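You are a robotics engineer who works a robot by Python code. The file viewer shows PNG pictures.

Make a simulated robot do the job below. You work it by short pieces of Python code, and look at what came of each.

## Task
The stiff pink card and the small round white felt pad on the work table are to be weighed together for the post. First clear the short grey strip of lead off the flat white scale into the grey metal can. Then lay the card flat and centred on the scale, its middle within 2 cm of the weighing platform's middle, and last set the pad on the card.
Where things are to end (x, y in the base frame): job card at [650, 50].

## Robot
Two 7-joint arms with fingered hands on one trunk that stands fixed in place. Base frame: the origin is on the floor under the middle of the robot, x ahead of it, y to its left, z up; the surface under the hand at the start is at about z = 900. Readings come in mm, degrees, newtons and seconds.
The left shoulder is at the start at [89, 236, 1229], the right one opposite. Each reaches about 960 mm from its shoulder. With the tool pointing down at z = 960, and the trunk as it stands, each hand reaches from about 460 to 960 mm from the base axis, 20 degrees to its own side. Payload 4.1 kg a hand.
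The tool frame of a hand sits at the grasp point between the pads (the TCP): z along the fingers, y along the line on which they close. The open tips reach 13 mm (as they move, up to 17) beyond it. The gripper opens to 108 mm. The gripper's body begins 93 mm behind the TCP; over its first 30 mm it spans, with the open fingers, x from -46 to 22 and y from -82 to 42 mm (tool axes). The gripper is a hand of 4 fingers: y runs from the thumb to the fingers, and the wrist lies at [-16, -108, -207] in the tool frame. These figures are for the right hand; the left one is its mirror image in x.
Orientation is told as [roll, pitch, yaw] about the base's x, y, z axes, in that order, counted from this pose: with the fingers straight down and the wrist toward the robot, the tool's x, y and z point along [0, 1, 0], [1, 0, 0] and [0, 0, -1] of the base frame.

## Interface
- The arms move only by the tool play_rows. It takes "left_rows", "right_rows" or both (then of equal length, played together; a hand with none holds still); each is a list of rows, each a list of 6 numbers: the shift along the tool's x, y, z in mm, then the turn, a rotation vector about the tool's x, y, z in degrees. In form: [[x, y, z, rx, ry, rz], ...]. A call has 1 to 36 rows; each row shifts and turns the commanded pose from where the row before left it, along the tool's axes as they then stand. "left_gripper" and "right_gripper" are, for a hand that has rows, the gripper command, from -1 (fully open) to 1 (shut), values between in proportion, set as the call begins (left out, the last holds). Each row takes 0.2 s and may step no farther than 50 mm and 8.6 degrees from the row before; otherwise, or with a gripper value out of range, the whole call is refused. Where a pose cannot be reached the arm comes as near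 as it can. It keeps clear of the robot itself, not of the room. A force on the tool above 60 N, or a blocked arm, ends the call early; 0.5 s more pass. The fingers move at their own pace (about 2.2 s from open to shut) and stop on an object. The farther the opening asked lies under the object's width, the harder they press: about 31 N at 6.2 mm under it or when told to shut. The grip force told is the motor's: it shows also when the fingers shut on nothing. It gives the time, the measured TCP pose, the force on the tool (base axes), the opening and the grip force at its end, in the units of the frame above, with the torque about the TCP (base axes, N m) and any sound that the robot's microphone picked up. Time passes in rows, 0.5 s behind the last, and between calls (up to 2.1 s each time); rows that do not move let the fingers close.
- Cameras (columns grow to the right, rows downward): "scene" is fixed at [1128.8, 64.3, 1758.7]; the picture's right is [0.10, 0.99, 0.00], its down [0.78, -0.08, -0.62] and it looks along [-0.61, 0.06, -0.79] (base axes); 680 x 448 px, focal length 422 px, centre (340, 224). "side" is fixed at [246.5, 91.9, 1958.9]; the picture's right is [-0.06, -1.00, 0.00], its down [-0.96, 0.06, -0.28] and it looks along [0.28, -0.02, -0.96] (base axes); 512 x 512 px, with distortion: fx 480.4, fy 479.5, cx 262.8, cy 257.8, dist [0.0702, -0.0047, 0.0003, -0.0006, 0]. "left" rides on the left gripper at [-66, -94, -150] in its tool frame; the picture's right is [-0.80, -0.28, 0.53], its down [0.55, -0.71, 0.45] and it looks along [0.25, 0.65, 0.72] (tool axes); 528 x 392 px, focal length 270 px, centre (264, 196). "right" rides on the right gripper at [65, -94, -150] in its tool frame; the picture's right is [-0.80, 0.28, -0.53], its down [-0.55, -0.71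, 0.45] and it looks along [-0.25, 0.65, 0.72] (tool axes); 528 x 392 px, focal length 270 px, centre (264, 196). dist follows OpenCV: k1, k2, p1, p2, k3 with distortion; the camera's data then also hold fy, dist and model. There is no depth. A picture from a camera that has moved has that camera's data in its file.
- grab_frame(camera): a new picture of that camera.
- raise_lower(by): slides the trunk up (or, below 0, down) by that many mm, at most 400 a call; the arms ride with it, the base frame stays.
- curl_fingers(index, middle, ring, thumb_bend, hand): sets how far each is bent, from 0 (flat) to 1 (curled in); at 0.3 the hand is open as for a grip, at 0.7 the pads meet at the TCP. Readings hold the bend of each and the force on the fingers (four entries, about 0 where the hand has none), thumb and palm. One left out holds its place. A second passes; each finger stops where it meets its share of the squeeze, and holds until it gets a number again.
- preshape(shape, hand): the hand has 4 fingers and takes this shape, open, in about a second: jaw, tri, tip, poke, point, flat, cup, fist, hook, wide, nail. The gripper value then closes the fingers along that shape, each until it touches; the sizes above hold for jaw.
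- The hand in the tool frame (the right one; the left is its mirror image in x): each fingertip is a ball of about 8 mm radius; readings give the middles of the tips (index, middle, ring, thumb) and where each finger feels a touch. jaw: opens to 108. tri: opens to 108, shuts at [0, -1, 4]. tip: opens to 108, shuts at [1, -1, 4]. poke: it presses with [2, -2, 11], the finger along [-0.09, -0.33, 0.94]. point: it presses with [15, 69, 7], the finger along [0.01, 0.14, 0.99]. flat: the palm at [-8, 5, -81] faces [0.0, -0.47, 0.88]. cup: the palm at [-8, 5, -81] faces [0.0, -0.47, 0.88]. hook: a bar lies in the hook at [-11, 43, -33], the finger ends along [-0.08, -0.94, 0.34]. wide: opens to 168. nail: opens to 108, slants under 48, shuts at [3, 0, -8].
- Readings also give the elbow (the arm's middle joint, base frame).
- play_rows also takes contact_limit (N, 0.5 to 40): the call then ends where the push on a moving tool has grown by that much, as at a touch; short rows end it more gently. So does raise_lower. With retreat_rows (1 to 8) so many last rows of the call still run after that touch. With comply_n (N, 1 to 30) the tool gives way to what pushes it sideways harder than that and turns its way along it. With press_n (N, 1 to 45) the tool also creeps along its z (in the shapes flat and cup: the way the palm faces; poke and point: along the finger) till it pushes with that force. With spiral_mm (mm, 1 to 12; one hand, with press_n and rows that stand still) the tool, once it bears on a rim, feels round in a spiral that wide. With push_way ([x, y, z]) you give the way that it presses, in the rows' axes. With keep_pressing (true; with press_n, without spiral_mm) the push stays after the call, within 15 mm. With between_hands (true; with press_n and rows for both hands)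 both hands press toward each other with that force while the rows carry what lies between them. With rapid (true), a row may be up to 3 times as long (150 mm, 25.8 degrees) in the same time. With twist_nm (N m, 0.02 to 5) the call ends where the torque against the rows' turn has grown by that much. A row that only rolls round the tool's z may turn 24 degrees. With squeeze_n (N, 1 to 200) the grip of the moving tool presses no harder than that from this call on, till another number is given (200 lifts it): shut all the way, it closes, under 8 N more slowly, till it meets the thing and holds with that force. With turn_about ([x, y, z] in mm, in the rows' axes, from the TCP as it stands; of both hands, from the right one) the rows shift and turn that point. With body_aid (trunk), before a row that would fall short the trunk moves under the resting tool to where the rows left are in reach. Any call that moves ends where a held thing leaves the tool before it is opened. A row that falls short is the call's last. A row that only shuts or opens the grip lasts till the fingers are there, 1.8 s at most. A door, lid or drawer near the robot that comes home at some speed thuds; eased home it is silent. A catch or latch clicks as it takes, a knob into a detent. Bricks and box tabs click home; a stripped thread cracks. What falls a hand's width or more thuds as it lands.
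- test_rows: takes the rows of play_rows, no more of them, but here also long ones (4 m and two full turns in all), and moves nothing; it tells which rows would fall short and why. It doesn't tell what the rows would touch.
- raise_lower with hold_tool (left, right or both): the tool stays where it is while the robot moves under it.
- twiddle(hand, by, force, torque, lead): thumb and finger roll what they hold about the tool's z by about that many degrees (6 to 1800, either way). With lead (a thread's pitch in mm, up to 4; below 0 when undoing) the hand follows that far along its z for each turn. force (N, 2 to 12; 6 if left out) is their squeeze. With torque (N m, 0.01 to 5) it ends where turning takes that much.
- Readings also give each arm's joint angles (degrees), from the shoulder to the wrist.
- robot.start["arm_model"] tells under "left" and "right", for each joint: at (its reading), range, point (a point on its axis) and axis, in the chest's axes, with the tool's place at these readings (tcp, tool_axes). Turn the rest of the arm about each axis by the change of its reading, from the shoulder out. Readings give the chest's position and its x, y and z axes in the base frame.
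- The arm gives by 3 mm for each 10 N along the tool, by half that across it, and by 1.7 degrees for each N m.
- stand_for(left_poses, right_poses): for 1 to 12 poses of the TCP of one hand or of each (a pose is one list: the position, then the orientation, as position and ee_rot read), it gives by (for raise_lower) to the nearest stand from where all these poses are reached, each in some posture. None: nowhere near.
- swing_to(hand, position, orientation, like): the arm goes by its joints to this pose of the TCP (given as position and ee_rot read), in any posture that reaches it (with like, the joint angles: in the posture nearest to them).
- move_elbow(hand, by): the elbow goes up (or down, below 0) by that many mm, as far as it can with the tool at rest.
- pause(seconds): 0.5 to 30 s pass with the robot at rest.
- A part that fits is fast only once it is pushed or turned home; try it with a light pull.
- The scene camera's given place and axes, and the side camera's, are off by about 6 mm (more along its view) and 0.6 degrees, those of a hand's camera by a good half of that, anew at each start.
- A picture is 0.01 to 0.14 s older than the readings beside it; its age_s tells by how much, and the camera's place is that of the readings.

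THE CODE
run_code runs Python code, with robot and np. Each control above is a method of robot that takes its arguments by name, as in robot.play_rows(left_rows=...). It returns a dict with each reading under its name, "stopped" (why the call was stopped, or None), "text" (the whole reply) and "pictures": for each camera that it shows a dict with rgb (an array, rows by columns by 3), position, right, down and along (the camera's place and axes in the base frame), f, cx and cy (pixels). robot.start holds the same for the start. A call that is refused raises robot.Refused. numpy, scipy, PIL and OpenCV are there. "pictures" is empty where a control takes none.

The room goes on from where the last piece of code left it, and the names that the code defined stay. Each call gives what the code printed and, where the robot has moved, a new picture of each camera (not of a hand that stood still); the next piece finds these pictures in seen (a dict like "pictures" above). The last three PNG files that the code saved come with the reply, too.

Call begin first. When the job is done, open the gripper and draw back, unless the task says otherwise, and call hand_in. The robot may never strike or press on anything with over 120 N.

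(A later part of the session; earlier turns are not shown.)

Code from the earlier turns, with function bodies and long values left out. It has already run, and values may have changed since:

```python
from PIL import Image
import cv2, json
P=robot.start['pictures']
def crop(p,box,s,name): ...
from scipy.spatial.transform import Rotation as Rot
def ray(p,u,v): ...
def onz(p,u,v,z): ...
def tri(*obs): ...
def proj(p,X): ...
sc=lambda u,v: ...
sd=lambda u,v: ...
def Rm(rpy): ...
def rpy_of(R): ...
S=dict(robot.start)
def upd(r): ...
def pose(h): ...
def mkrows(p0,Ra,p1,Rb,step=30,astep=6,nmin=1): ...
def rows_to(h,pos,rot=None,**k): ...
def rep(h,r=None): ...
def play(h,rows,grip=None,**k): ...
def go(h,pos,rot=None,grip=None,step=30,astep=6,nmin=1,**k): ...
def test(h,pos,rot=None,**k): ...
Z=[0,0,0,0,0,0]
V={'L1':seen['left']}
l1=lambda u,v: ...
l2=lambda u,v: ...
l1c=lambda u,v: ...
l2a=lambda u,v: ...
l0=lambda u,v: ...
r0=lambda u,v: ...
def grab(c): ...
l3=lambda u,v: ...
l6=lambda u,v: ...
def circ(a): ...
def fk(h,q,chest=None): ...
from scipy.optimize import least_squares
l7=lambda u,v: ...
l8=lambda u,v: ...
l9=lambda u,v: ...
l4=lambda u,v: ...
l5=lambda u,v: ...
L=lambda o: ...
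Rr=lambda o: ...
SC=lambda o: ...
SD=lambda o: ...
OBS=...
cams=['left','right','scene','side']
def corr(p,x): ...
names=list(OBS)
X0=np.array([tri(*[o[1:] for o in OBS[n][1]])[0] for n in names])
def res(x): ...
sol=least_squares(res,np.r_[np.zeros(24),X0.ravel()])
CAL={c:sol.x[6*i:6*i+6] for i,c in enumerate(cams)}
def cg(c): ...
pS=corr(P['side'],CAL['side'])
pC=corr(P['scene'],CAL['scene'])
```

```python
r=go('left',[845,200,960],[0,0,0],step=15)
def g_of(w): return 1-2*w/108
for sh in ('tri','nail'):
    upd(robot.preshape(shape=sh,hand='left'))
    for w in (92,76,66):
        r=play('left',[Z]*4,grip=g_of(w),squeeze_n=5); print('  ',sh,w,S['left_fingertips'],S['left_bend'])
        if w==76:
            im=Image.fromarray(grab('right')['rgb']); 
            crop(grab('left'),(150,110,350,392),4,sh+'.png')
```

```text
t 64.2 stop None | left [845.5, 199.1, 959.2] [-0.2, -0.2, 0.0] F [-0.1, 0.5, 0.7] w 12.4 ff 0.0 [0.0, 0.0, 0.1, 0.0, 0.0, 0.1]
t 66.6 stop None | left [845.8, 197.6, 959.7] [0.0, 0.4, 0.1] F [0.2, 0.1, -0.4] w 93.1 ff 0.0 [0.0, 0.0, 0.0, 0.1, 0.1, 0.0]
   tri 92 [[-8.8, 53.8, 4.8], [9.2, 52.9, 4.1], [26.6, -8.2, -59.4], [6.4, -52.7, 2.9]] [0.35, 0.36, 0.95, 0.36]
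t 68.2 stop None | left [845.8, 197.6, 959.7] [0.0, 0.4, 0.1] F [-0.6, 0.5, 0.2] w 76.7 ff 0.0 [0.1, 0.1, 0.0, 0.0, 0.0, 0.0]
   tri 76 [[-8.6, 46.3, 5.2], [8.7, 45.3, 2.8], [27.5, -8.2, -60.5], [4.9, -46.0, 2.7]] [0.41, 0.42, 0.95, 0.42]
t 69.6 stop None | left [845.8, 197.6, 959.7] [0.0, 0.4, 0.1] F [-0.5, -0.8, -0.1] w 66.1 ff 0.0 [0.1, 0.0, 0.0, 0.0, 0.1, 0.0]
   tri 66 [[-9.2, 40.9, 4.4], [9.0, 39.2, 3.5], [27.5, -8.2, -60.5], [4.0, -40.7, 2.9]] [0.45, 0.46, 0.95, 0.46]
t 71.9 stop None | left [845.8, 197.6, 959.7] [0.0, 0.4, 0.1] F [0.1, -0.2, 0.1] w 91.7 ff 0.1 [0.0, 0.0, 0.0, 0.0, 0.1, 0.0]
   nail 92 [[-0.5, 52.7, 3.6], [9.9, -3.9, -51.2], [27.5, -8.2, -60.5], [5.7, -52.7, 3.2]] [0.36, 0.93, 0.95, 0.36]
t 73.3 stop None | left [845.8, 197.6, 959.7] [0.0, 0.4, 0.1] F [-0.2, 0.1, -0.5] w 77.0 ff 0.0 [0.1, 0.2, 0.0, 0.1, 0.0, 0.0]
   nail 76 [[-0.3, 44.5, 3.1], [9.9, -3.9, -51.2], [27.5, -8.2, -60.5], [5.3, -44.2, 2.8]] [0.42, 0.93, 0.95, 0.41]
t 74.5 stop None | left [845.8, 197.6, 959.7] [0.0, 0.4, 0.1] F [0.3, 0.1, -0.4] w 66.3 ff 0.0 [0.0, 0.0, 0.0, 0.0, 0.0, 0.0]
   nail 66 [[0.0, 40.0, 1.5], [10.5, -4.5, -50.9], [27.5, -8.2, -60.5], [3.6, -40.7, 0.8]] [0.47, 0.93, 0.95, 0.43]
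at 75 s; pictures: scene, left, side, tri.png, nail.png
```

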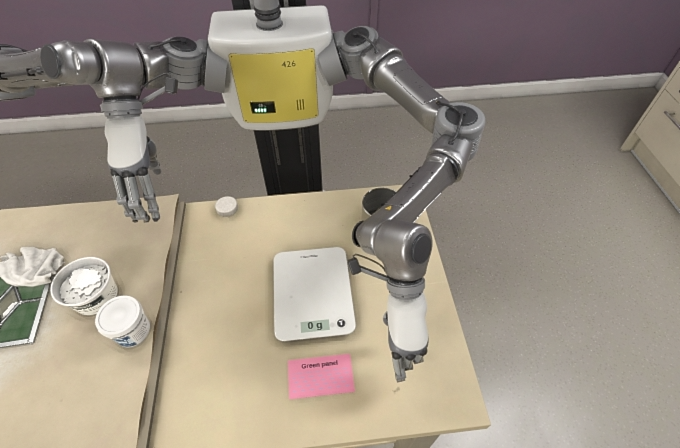

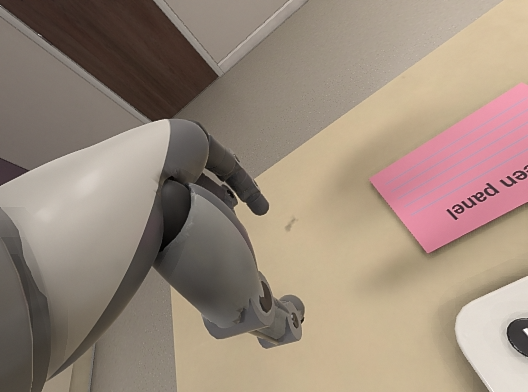

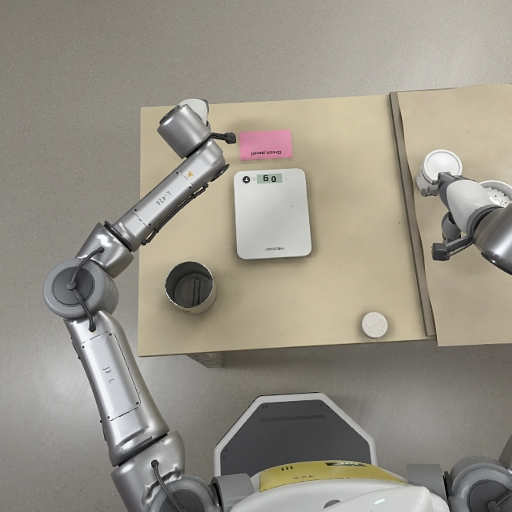

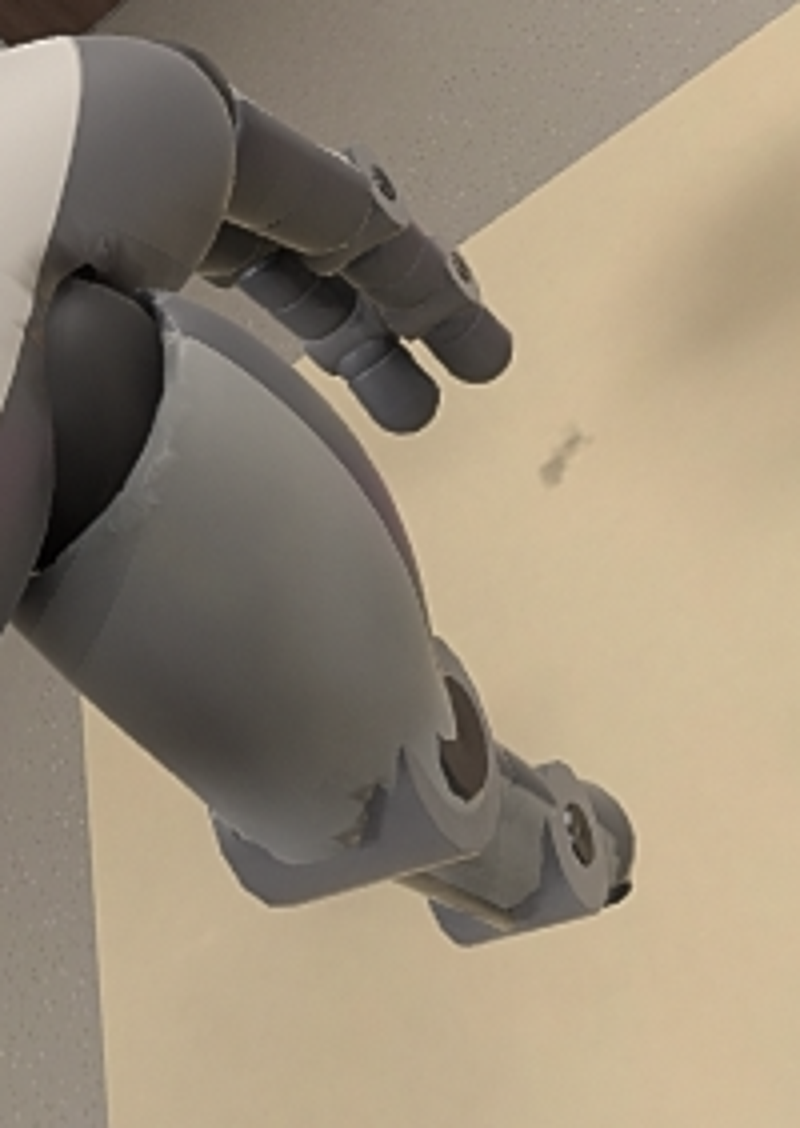

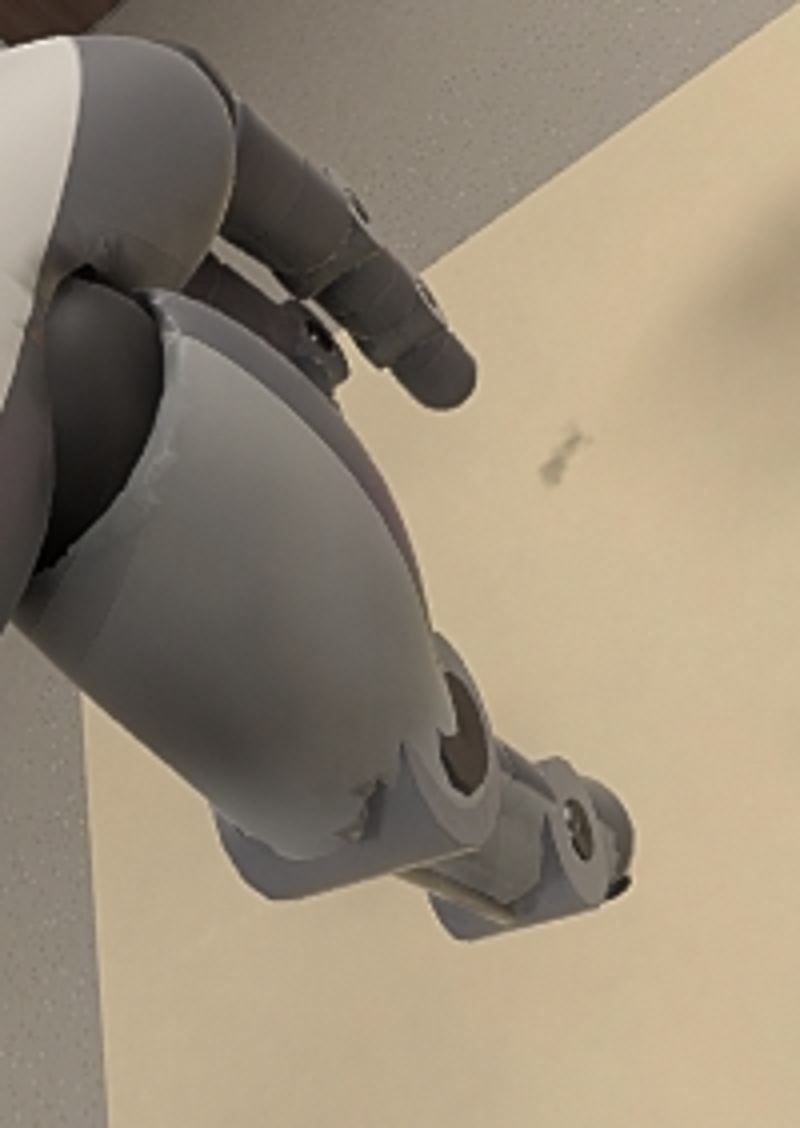

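```python
upd(robot.preshape(shape='tip',hand='left'))
r=go('left',[852,40,950],[0,0,0],step=20,grip=g_of(32))
r=play('left',[Z]*3); print(S['left_fingertips'],S['left_elbow'])
r=go('left',[852,40,922],[0,0,0],step=8,contact_limit=2.5)
r=go('left',[852,40,906],[0,0,0],step=1.5,contact_limit=1.5)
print(S['left_fingertips'],S.get('left_touch'))
r=play('left',[Z]*4,press_n=3)
print(S['left_fingertips'],S.get('left_touch'),S['left_elbow'])
```

```text
t 77.6 stop None | left [851.9, 41.5, 950.1] [0.1, -0.3, 0.2] F [0.3, 0.6, 0.4] w 31.9 ff 0.1 [0.0, 0.0, 0.1, 0.1, 0.0, 0.1]
t 78.3 stop None | left [851.9, 41.1, 950.0] [0.1, -0.3, 0.1] F [-0.3, -0.5, -1.0] w 33.2 ff 0.0 [0.0, 0.0, 0.0, 0.0, 0.1, 0.0]
[[-0.1, 23.7, 3.0], [8.2, -4.2, -50.1], [27.5, -8.2, -60.5], [1.7, -24.9, 2.3]] [474.1, 276.8, 1141.0]
t 79.9 stop None | left [851.5, 39.2, 922.7] [0.1, -0.3, 0.1] F [0.1, 0.3, -0.2] w 33.2 ff 0.0 [0.0, 0.0, 0.0, 0.0, 0.0, 0.0]
t 81.7 stop stopped in row 6 (left hand): the force on the tool changed by as much as was asked; the commanded pose now lies on the row's line, as far along as the tool got | left [852.0, 40.8, 916.6] [0.3, 0.2, -0.5] F [0.1, 0.4, 0.6] w 32.7 ff 0.1 [0.3, 0.0, 0.0, 0.0, 0.0, 0.0]
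[[0.1, 22.0, 4.0], [8.2, -4.2, -50.1], [27.5, -8.2, -60.5], [1.7, -24.9, 2.3]] [[-4.0, 25.2, 12.9], None, None, None]
t 83.0 stop None | left [851.7, 40.8, 916.5] [0.2, 0.0, -0.3] F [-0.1, 1.1, 3.5] w 31.6 ff 0.0 [3.6, 0.0, 0.1, 0.0, 0.0, 0.0]
[[0.1, 22.0, 4.0], [8.2, -4.2, -50.1], [27.5, -8.2, -60.5], [1.7, -24.9, 2.3]] [[-2.4, 26.0, 12.5], None, None, None] [471.5, 273.0, 1121.8]
at 83 s; pictures: scene, left, side
```

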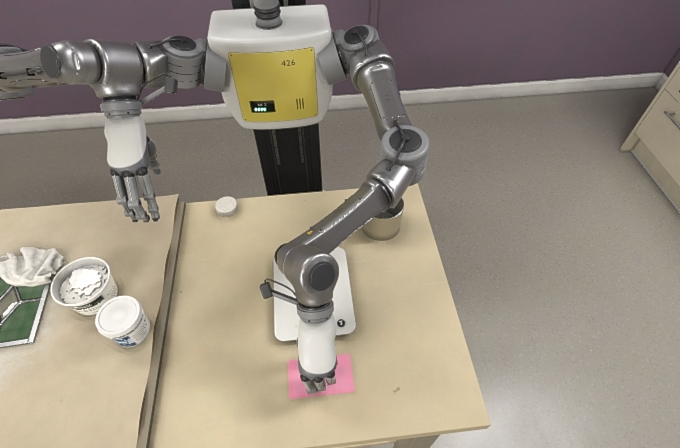

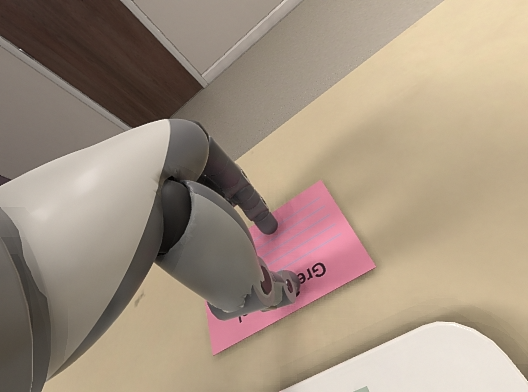

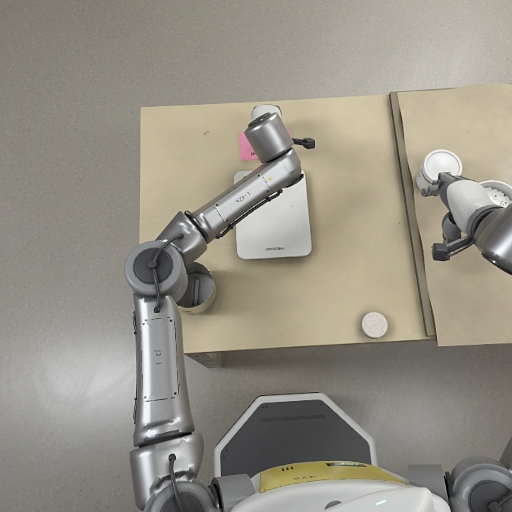

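```python
def card_corners(p,z=901.5,show=None):
    im=p['rgb'].astype(int)
    m=((im[...,0]-im[...,1]>45)&(im[...,2]-im[...,1]>5)).astype(np.uint8)
    n,lab,st,_=cv2.connectedComponentsWithStats(m)
    keep=[i for i in range(1,n) if st[i,4]>25]
    ys,xs=np.nonzero(np.isin(lab,keep))
    if len(xs)==0: return None
    m2=np.isin(lab,keep).astype(np.uint8)
    cs,_=cv2.findContours(m2,cv2.RETR_EXTERNAL,cv2.CHAIN_APPROX_NONE)
    c=np.vstack([q[:,0] for q in cs])
    W=np.array([onz(p,u+.5,v+.5,z)[:2] for u,v in c],np.float32)
    (cx,cy),(w,h),a=cv2.minAreaRect(W)
    if w>h: w,h,a=h,w,a+90
    a=(a+90)%180-90
    return dict(c=(round(cx,1),round(cy,1)),w=round(w,1),h=round(h,1),ang=round(a,1),x=(round(float(W[:,0].min()),1),round(float(W[:,0].max()),1)),y=(round(float(W[:,1].min()),1),round(float(W[:,1].max()),1)))
def look(z=901.5,cs=('left','scene','side')):
    for c in cs: print(c,card_corners(cg(c),z))
look()
r=play('left',[[0,0,0,-0.6,0,0]]*0+rows_to('left',S['left_position'],[0,-2,0],nmin=3)+[Z]*2,press_n=3)
print(S['left_fingertips'],S.get('left_touch'))
r=play('left',[[5,0,0,0,0,0]]*6,press_n=3)
print(S['left_fingertips'],S.get('left_touch'))
look()
```

```text
left {'c': (851.8, 53.6), 'w': 75.7, 'h': 126.5, 'ang': -0.3, 'x': (813.8, 889.6), 'y': (-9.6, 117.0)}
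scene {'c': (851.8, 52.9), 'w': 74.2, 'h': 126.1, 'ang': 0.1, 'x': (814.6, 889.0), 'y': (-10.1, 115.9)}
side {'c': (847.0, 107.6), 'w': 35.1, 'h': 80.5, 'ang': -67.0, 'x': (813.9, 889.2), 'y': (77.7, 116.5)}
t 84.3 stop None | left [852.1, 41.0, 916.1] [-0.2, -1.7, 0.1] F [-1.3, -0.6, 4.0] w 32.9 ff 0.0 [0.0, 0.0, 0.1, 0.0, 3.2, 0.0]
[[0.4, 23.2, 4.0], [8.2, -4.2, -50.1], [27.5, -8.2, -60.5], [1.0, -23.8, 2.6]] [None, None, None, [-2.4, -27.4, 12.7]]
t 86.0 stop None | left [850.8, 70.8, 916.7] [-0.2, -1.7, 0.2] F [0.4, -1.0, 2.2] w 31.6 ff 0.1 [0.0, 0.1, 0.0, 0.0, 2.1, 0.0]
[[0.4, 23.2, 4.0], [8.2, -4.2, -50.1], [27.5, -8.2, -60.5], [1.0, -23.8, 2.6]] [None, None, None, [-1.4, -27.3, 12.5]]
left {'c': (851.2, 52.9), 'w': 74.7, 'h': 124.7, 'ang': -0.1, 'x': (813.8, 888.5), 'y': (-9.4, 115.3)}
scene {'c': (852.1, 53.4), 'w': 74.3, 'h': 125.6, 'ang': -0.0, 'x': (814.9, 889.2), 'y': (-9.4, 116.2)}
side {'c': (851.4, 14.0), 'w': 44.8, 'h': 73.6, 'ang': -88.6, 'x': (814.6, 888.4), 'y': (-8.1, 37.2)}
at 86 s; pictures: scene, left, side
```

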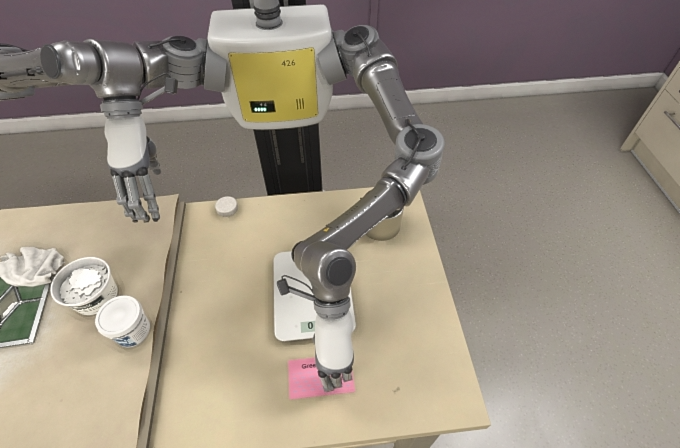

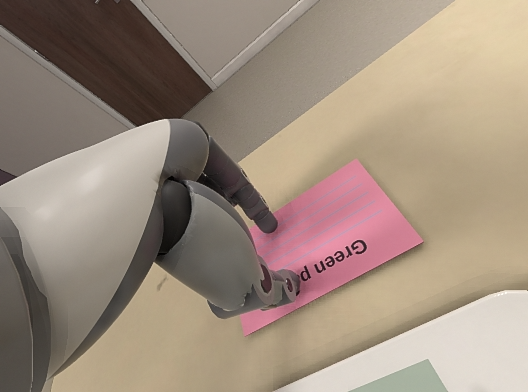

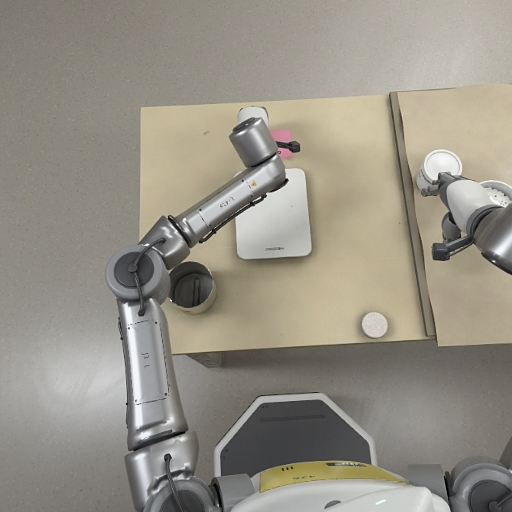

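```python
r=play('left',[[0,0,-8,0,0,0]]*3)
upd(robot.preshape(shape='nail',hand='left'))
r=go('left',[852,51,935],[0,-0.3,0],step=10,grip=g_of(84))
r=play('left',[Z]*4); print(S['left_fingertips'])
r=go('left',[852,51,920],[0,-0.3,0],step=4,contact_limit=2.5)
r=go('left',[852,51,905],[0,-0.3,0],step=1.5,contact_limit=1.5)
print(S['left_fingertips'],S.get('left_touch'))
r=play('left',[Z]*5,press_n=5)
print(S['left_fingertips'],S.get('left_touch'))
look(cs=('left',))
crop(grab('left'),(200,150,420,370),5,'a.png')
```

```text
t 87.1 stop None | left [851.0, 68.9, 939.2] [-0.2, -1.8, 0.1] F [-0.3, -0.3, -0.5] w 32.2 ff 0.1 [0.1, 0.0, 0.0, 0.0, 0.0, 0.1]
t 88.9 stop None | left [851.3, 51.9, 934.6] [0.1, -0.5, 0.1] F [-0.7, 0.2, 0.7] w 86.6 ff 0.1 [0.0, 0.0, 0.0, 0.0, 0.0, 0.0]
t 89.9 stop None | left [851.2, 51.9, 934.5] [0.1, -0.6, 0.1] F [-0.5, 0.7, 0.8] w 86.0 ff 0.1 [0.1, 0.0, 0.0, 0.0, 0.0, 0.0]
[[-0.5, 50.0, 4.3], [9.9, -4.1, -51.2], [26.8, -7.3, -60.6], [6.1, -48.7, 2.8]]
t 91.2 stop None | left [853.9, 52.4, 919.9] [-0.3, 0.1, 0.1] F [-0.1, 0.0, 0.5] w 86.0 ff 0.0 [0.0, 0.1, 0.1, 0.0, 0.0, 0.0]
t 93.3 stop stopped in row 8 (left hand): the force on the tool changed by as much as was asked; the commanded pose now lies on the row's line, as far along as the tool got | left [852.3, 50.1, 911.5] [0.1, -0.2, -0.2] F [0.3, -0.2, -0.3] w 85.4 ff 0.1 [0.4, 0.0, 0.0, 0.1, 0.3, 0.1]
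[[0.7, 49.7, 4.0], [9.9, -4.1, -51.2], [26.8, -7.3, -60.6], [6.1, -48.7, 2.8]] [None, None, None, [-1.4, -27.3, 12.5]]
t 94.9 stop None | left [851.8, 50.1, 911.0] [0.0, -0.5, -0.1] F [-0.7, -0.7, 5.0] w 82.7 ff 0.1 [1.3, 0.0, 0.1, 0.1, 4.6, 0.0]
[[0.7, 49.7, 4.0], [9.9, -4.1, -51.2], [26.8, -7.3, -60.6], [6.0, -49.9, 2.0]] [[-2.7, 54.9, 11.8], None, None, [1.8, -56.4, 11.5]]
left {'c': (851.7, 52.9), 'w': 75.6, 'h': 126.2, 'ang': -0.1, 'x': (813.8, 889.5), 'y': (-10.1, 116.1)}
at 95 s; pictures: scene, left, side, a.png
```

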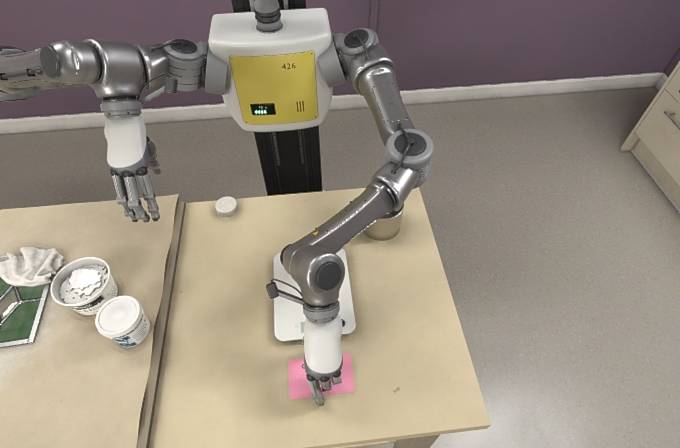

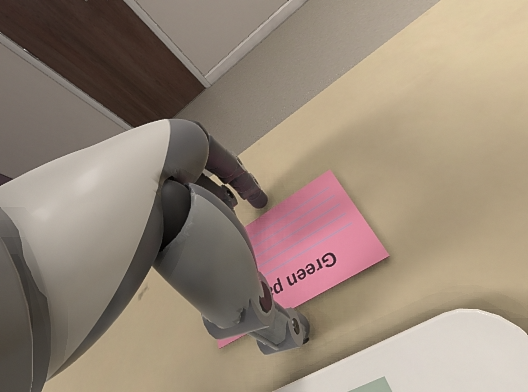

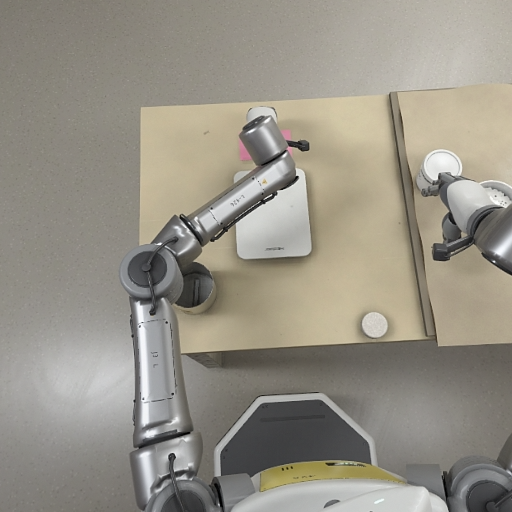

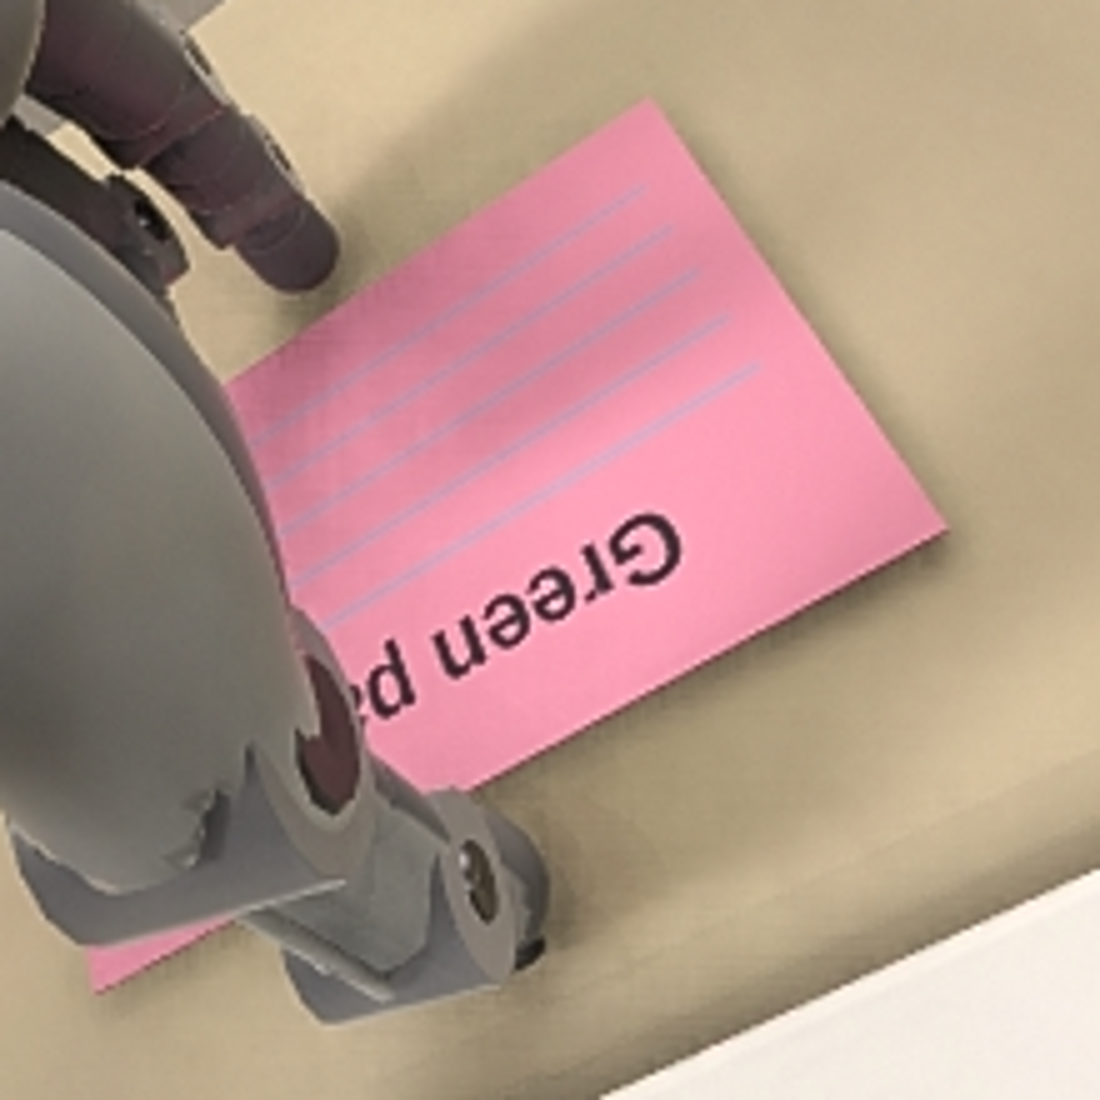

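```python
def tips(): print('    tips',S['left_fingertips'][0],S['left_fingertips'][3],'touch',S.get('left_touch'))
def upd(r):
    for h in ('left','right'):
        if h+'_position' in r: S.pop(h+'_touch',None)
    for k,v in r.items():
        if k!='pictures': S[k]=v
    return r
for w in (78,73,68):
    r=play('left',[Z]*2,grip=g_of(w),squeeze_n=4,press_n=4)
    r=play('left',[Z]*3,press_n=4); tips()
look(cs=('left',))
crop(grab('left'),(200,150,420,370),5,'a.png')
```

```text
t 95.8 stop None | left [851.9, 50.2, 912.0] [0.0, -0.4, -0.2] F [0.1, -0.2, 5.6] w 78.8 ff 4.0 [2.2, 0.0, 0.1, 0.0, 3.5, 0.0]
t 96.9 stop None | left [851.9, 50.3, 912.0] [0.1, -0.3, -0.2] F [1.0, -0.2, 4.0] w 75.7 ff 1.0 [0.3, 0.0, 0.0, 0.0, 3.8, 0.1]
    tips [-0.7, 45.8, 5.3] [4.9, -42.9, 3.0] touch [[-3.4, 50.3, 12.5], None, None, [0.7, -48.5, 10.8]]
t 97.8 stop None | left [850.3, 51.0, 913.2] [0.1, -0.3, -0.2] F [0.4, 0.5, 4.0] w 72.5 ff 2.3 [1.5, 0.0, 0.1, 0.0, 2.9, 0.0]
t 98.9 stop None | left [850.4, 51.0, 913.1] [0.1, -0.3, -0.2] F [-0.2, 0.4, 3.9] w 71.4 ff 1.1 [1.3, 0.0, 0.1, 0.0, 2.8, 0.1]
    tips [0.2, 43.4, 3.6] [3.7, -41.0, 3.0] touch [[-3.9, 45.2, 11.9], None, None, [0.4, -44.8, 11.2]]
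t 99.8 stop stopped in row 2 (left hand): the held thing left the tool; the commanded pose is now the measured one | left [850.8, 50.8, 913.1] [0.1, -0.6, -0.2] F [1.9, -0.5, 1.6] w 71.6 ff 4.0 [1.7, 0.0, 0.0, 0.0, 0.3, 0.0]
t 101.0 stop None | left [852.8, 51.0, 911.8] [0.1, -0.9, -0.2] F [0.4, -0.3, 3.5] w 68.5 ff 2.8 [3.6, 0.0, 0.0, 0.0, 0.1, 0.1]
    tips [0.1, 40.2, 3.5] [3.1, -35.2, -1.2] touch [[-2.2, 42.1, 12.1], None, None, None]
left {'c': (858.0, 33.8), 'w': 74.6, 'h': 85.0, 'ang': -0.5, 'x': (820.4, 895.7), 'y': (-8.7, 76.0)}
at 101 s; pictures: scene, left, side, a.png
```

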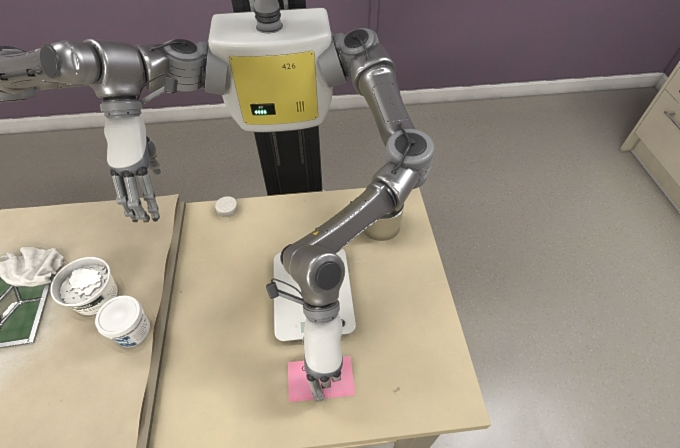

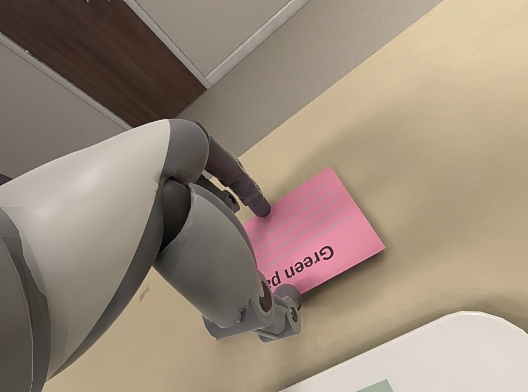

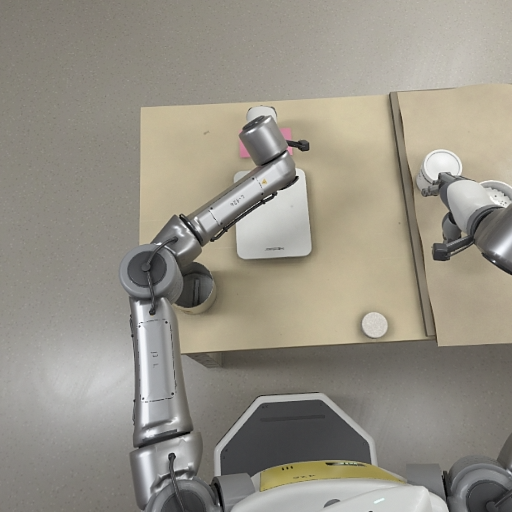

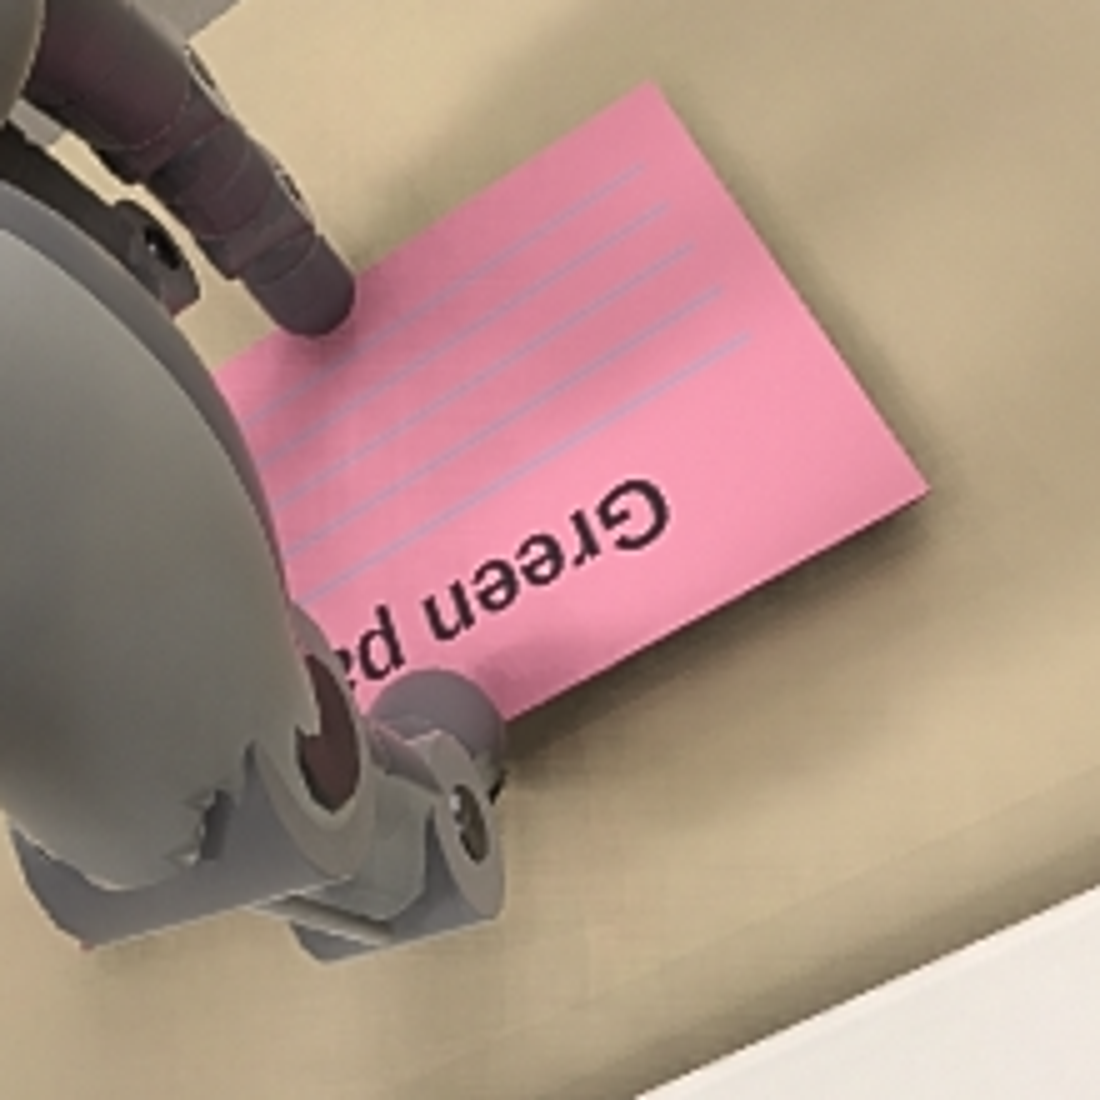

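```python
pl,pr,pc,ps=cg('left'),cg('right'),cg('scene'),cg('side')
crop(pc,(275,340,370,415),10,'a.png')
crop(pr,(50,20,180,115),8,'b.png')
crop(pl,(250,240,340,350),9,'c.png')
print(robot.pause(seconds=0.5)['text'][:900])
```

```text
t: 101.5
left_position: [852.8, 51.0, 911.8]
left_ee_rot: [0.1, -0.9, -0.2]
left_contact_force: [0.4, -0.7, 2.7]
left_mean force: [-0.01, 0.18, 3.72]
left_torque: [0.0, -0.16, -0.03]
left_width: 69.9
left_finger_force: 4.5
left_shape: nail
left_bend: [0.45, 0.98, 0.99, 0.48]
left_finger forces: [3.5, 0.0, 0.0, 0.0, 0.1, 0.1]
left_fingertips: [[0.1, 40.2, 3.5], [9.2, -2.9, -57.6], [26.7, -6.3, -67.3], [3.3, -36.9, 0.5]]
left_touch: [[-1.8, 42.2, 11.2], -, -, -]
left_joint angles: [82.6, 27.8, -74.0, 65.9, 54.4, -65.4, 61.9]
left_elbow: [469.1, 285.9, 1107.4]
right_position: [541.0, -234.7, 1137.2]
right_ee_rot: [0.1, 0.1, 0.0]
right_contact_force: [0.2, -1.1, 0.1]
right_mean force: [-0.01, -0.01, 0.07]
right_torque: [-0.01, -0.03, 0.06]
right_width: 107.8
right_finger_force: 0.2
right_shape: jaw
right_bend: [0.3, 0.3, 0.3, 0.3]
right_finger forces: [0.0, 0.0, 0.0, 0.0, 0.0, 0.0]
right_fin
at 101 s; pictures: scene, side, a.png, b.png, c.png
```

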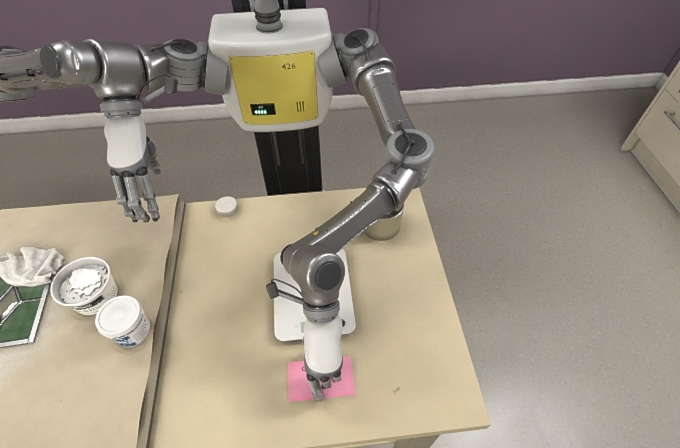

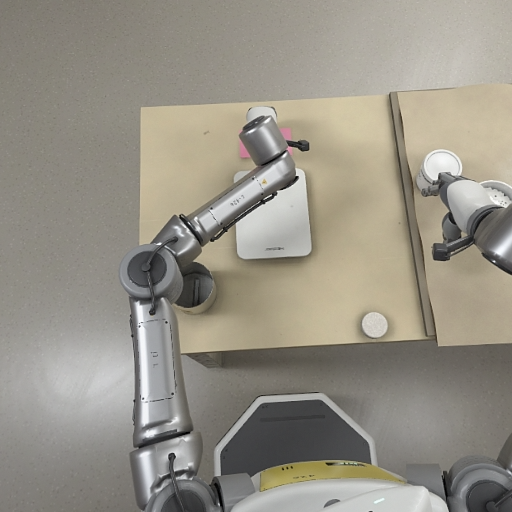

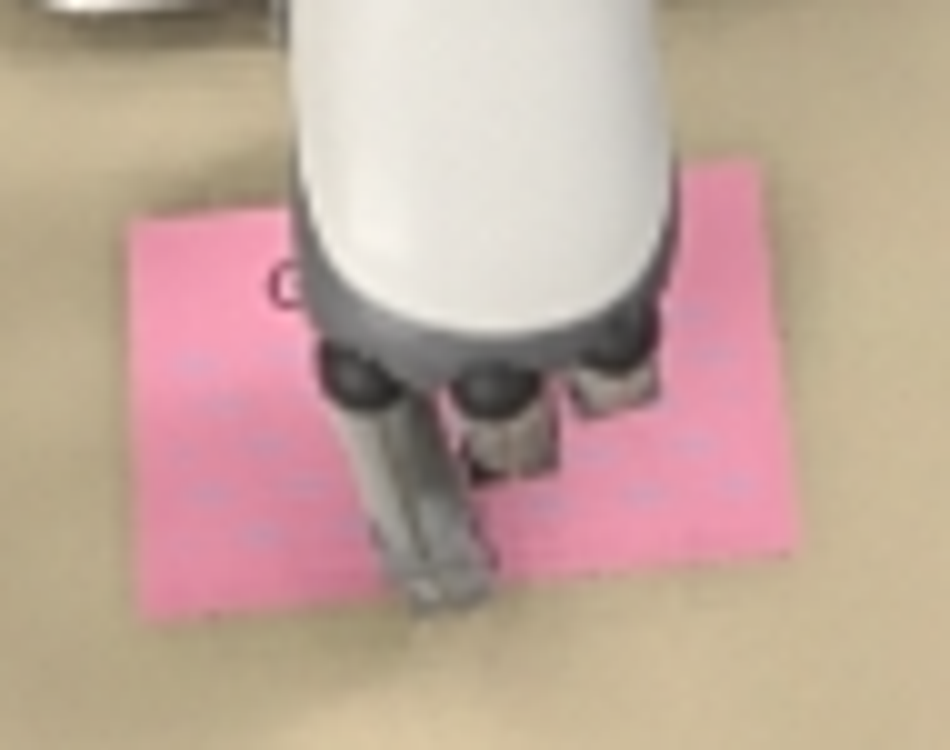

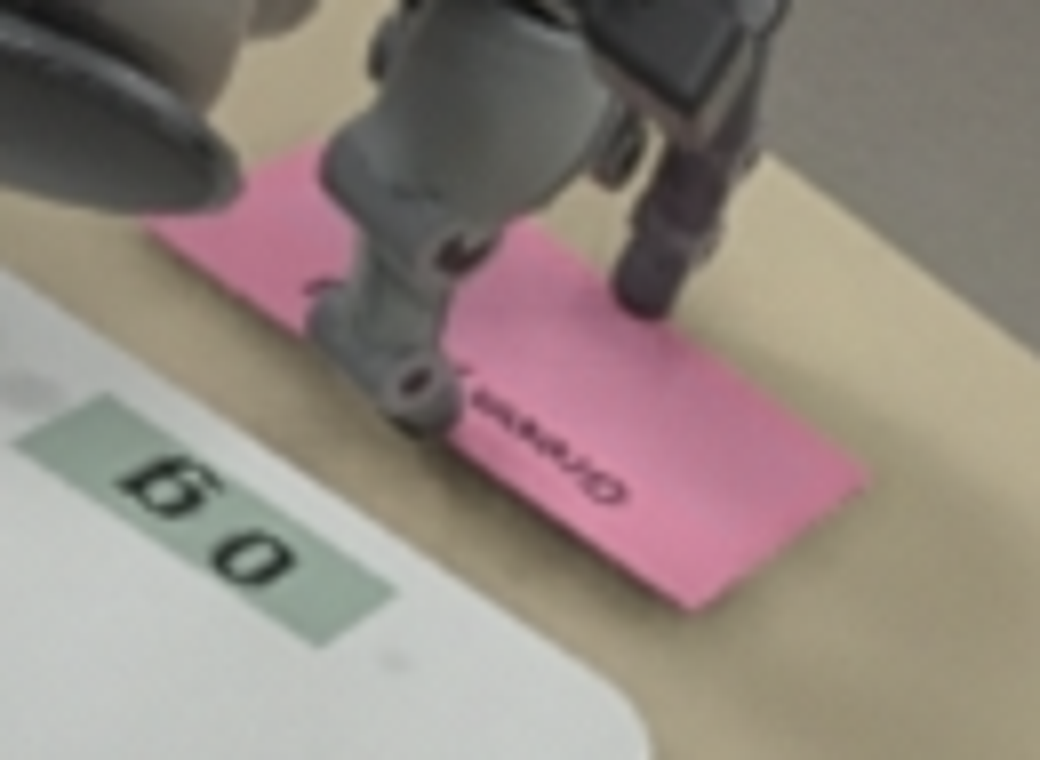

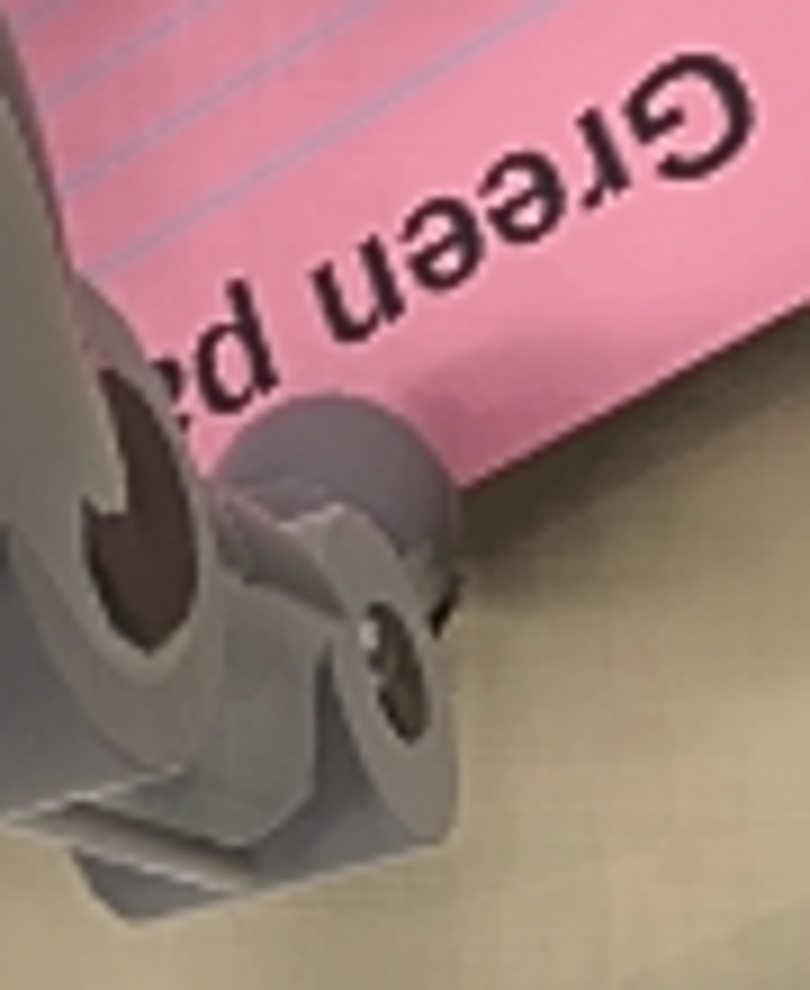

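```python
print('nr',*tri((pl,200+929/5,150+491/5),(pr,50+693/8,20+610/8),(pc,275+12.8,340+22)))
print('fr',*tri((pl,200+650/5,150+79/5),(pr,50+872/8,20+476/8),(pc,275+14.0,340+62)))
r=play('left',[Z]*3,press_n=2); tips()
r=play('left',[Z]*4,grip=g_of(60),squeeze_n=5,press_n=2); tips()
look(cs=('left',))
crop(grab('left'),(200,150,420,370),5,'a.png')
crop(grab('right'),(50,20,180,115),8,'b.png')
```

```text
nr [818.5  -9.8 904.8] [1.6 0.6 1.3]
fr [894.8 -10.1 901.1] [1.3 1.1 1.4]
t 102.5 stop None | left [852.5, 51.0, 911.9] [0.1, -0.7, -0.2] F [0.9, -0.5, 3.1] w 70.6 ff 3.7 [2.5, 0.0, 0.0, 0.0, 0.1, 0.0]
    tips [0.1, 40.2, 3.5] [3.0, -35.7, 0.5] touch [[-1.9, 42.3, 10.7], None, None, None]
t 103.8 stop None | left [852.9, 50.6, 912.2] [0.1, -0.7, -0.2] F [-0.4, -0.1, 2.0] w 67.0 ff 4.9 [6.3, 0.0, 0.0, 0.0, 2.9, 0.0]
    tips [0.0, 41.2, 3.5] [2.7, -34.3, -3.4] touch [[1.7, 42.8, 12.1], None, None, [7.7, -31.4, 5.7]]
left {'c': (857.8, 32.6), 'w': 74.2, 'h': 85.4, 'ang': -0.4, 'x': (820.6, 895.2), 'y': (-10.0, 75.0)}
at 104 s; pictures: scene, side, a.png, b.png
```

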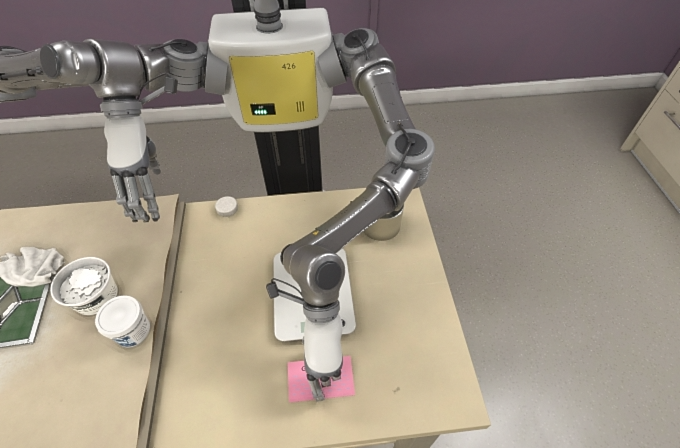

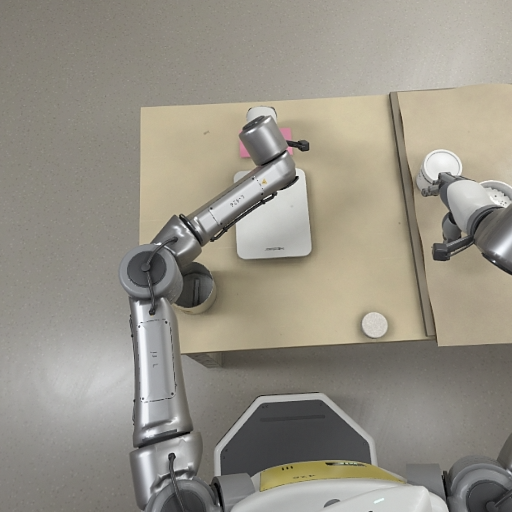

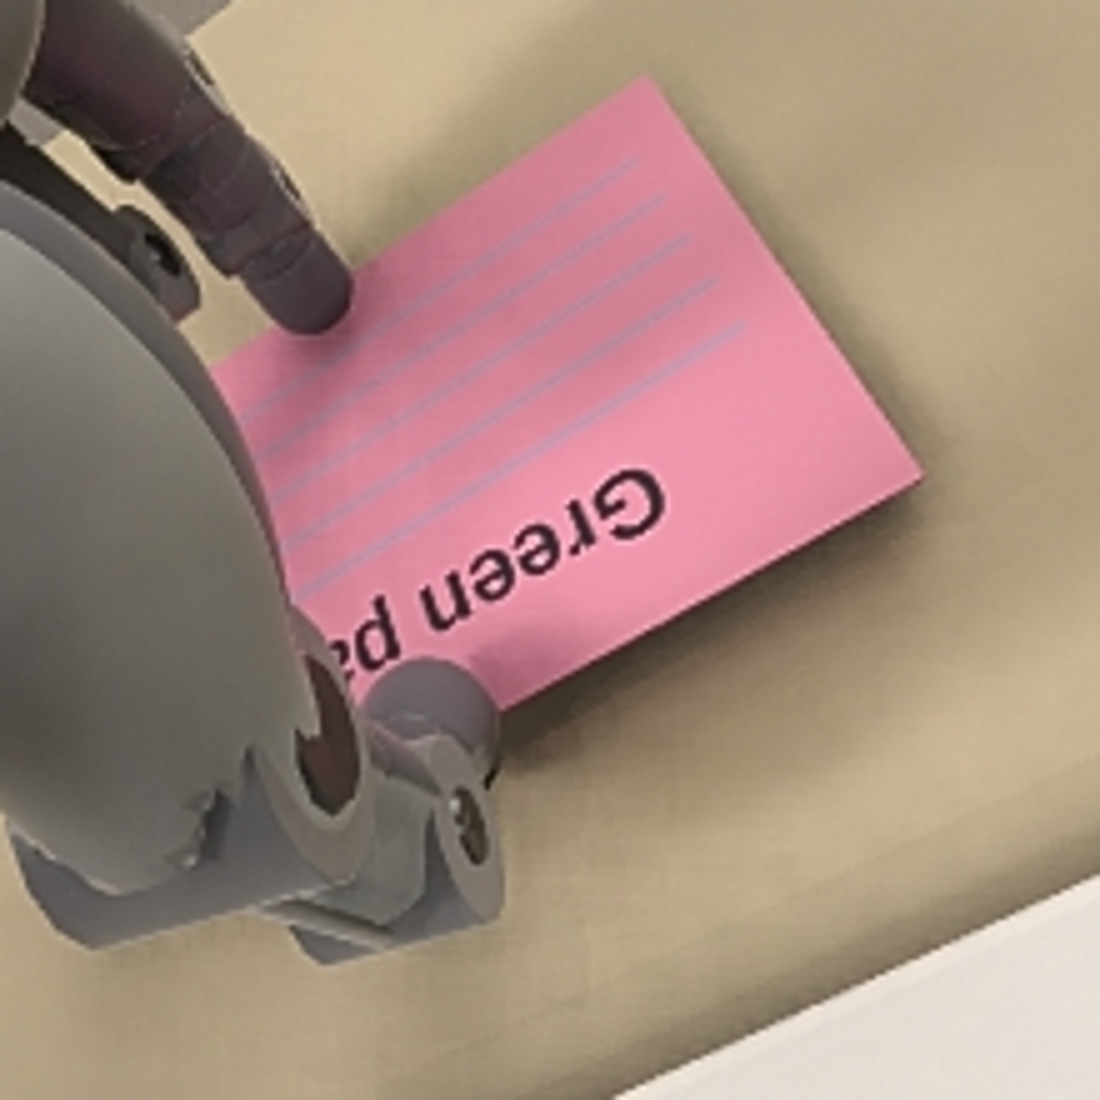

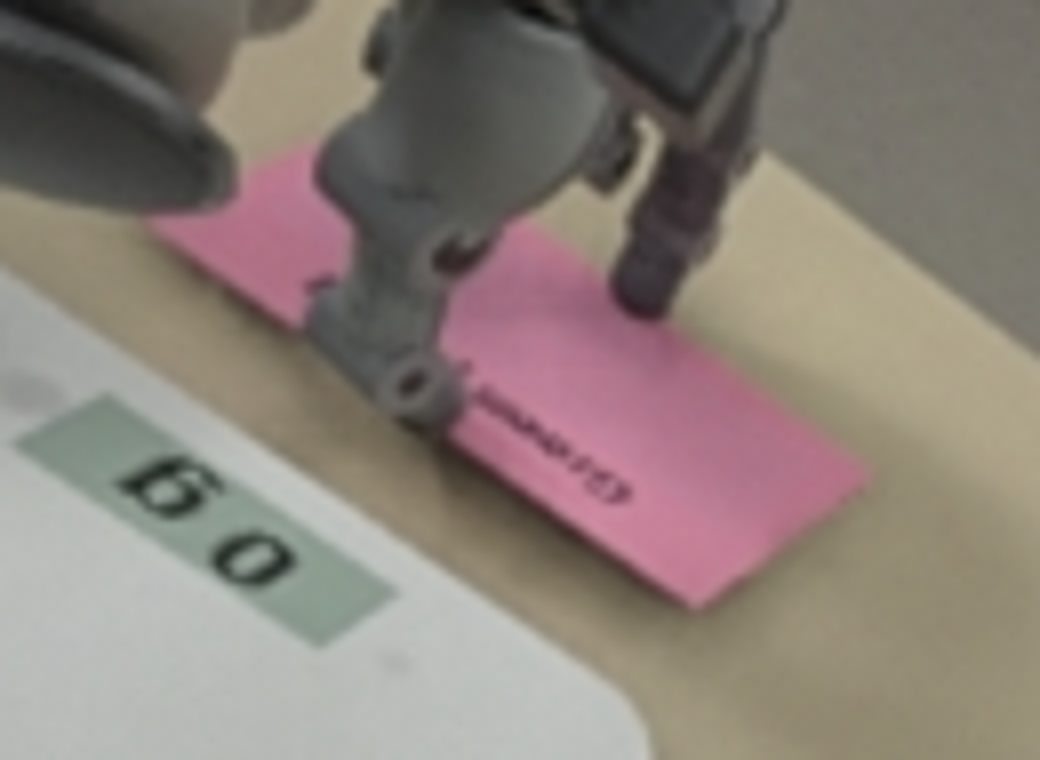

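```python
r=play('left',[[0,0,-1,0,0,0]]*4+[[0,0,-2,0,0,0]]*3+[Z]*3); tips()
crop(grab('left'),(200,150,420,370),5,'a.png')
crop(grab('right'),(50,20,180,115),8,'b.png')
```

```text
t 106.0 stop None | left [850.6, 50.5, 921.0] [0.2, -0.6, -0.2] F [0.4, 1.0, -0.2] w 67.0 ff 4.8 [2.2, 0.0, 0.1, 0.0, 2.0, 0.0]
    tips [0.0, 41.2, 3.5] [2.7, -34.3, -3.4] touch [[4.1, 43.2, 10.9], None, None, [7.7, -31.9, 6.6]]
at 106 s; pictures: scene, left, side, a.png, b.png
```

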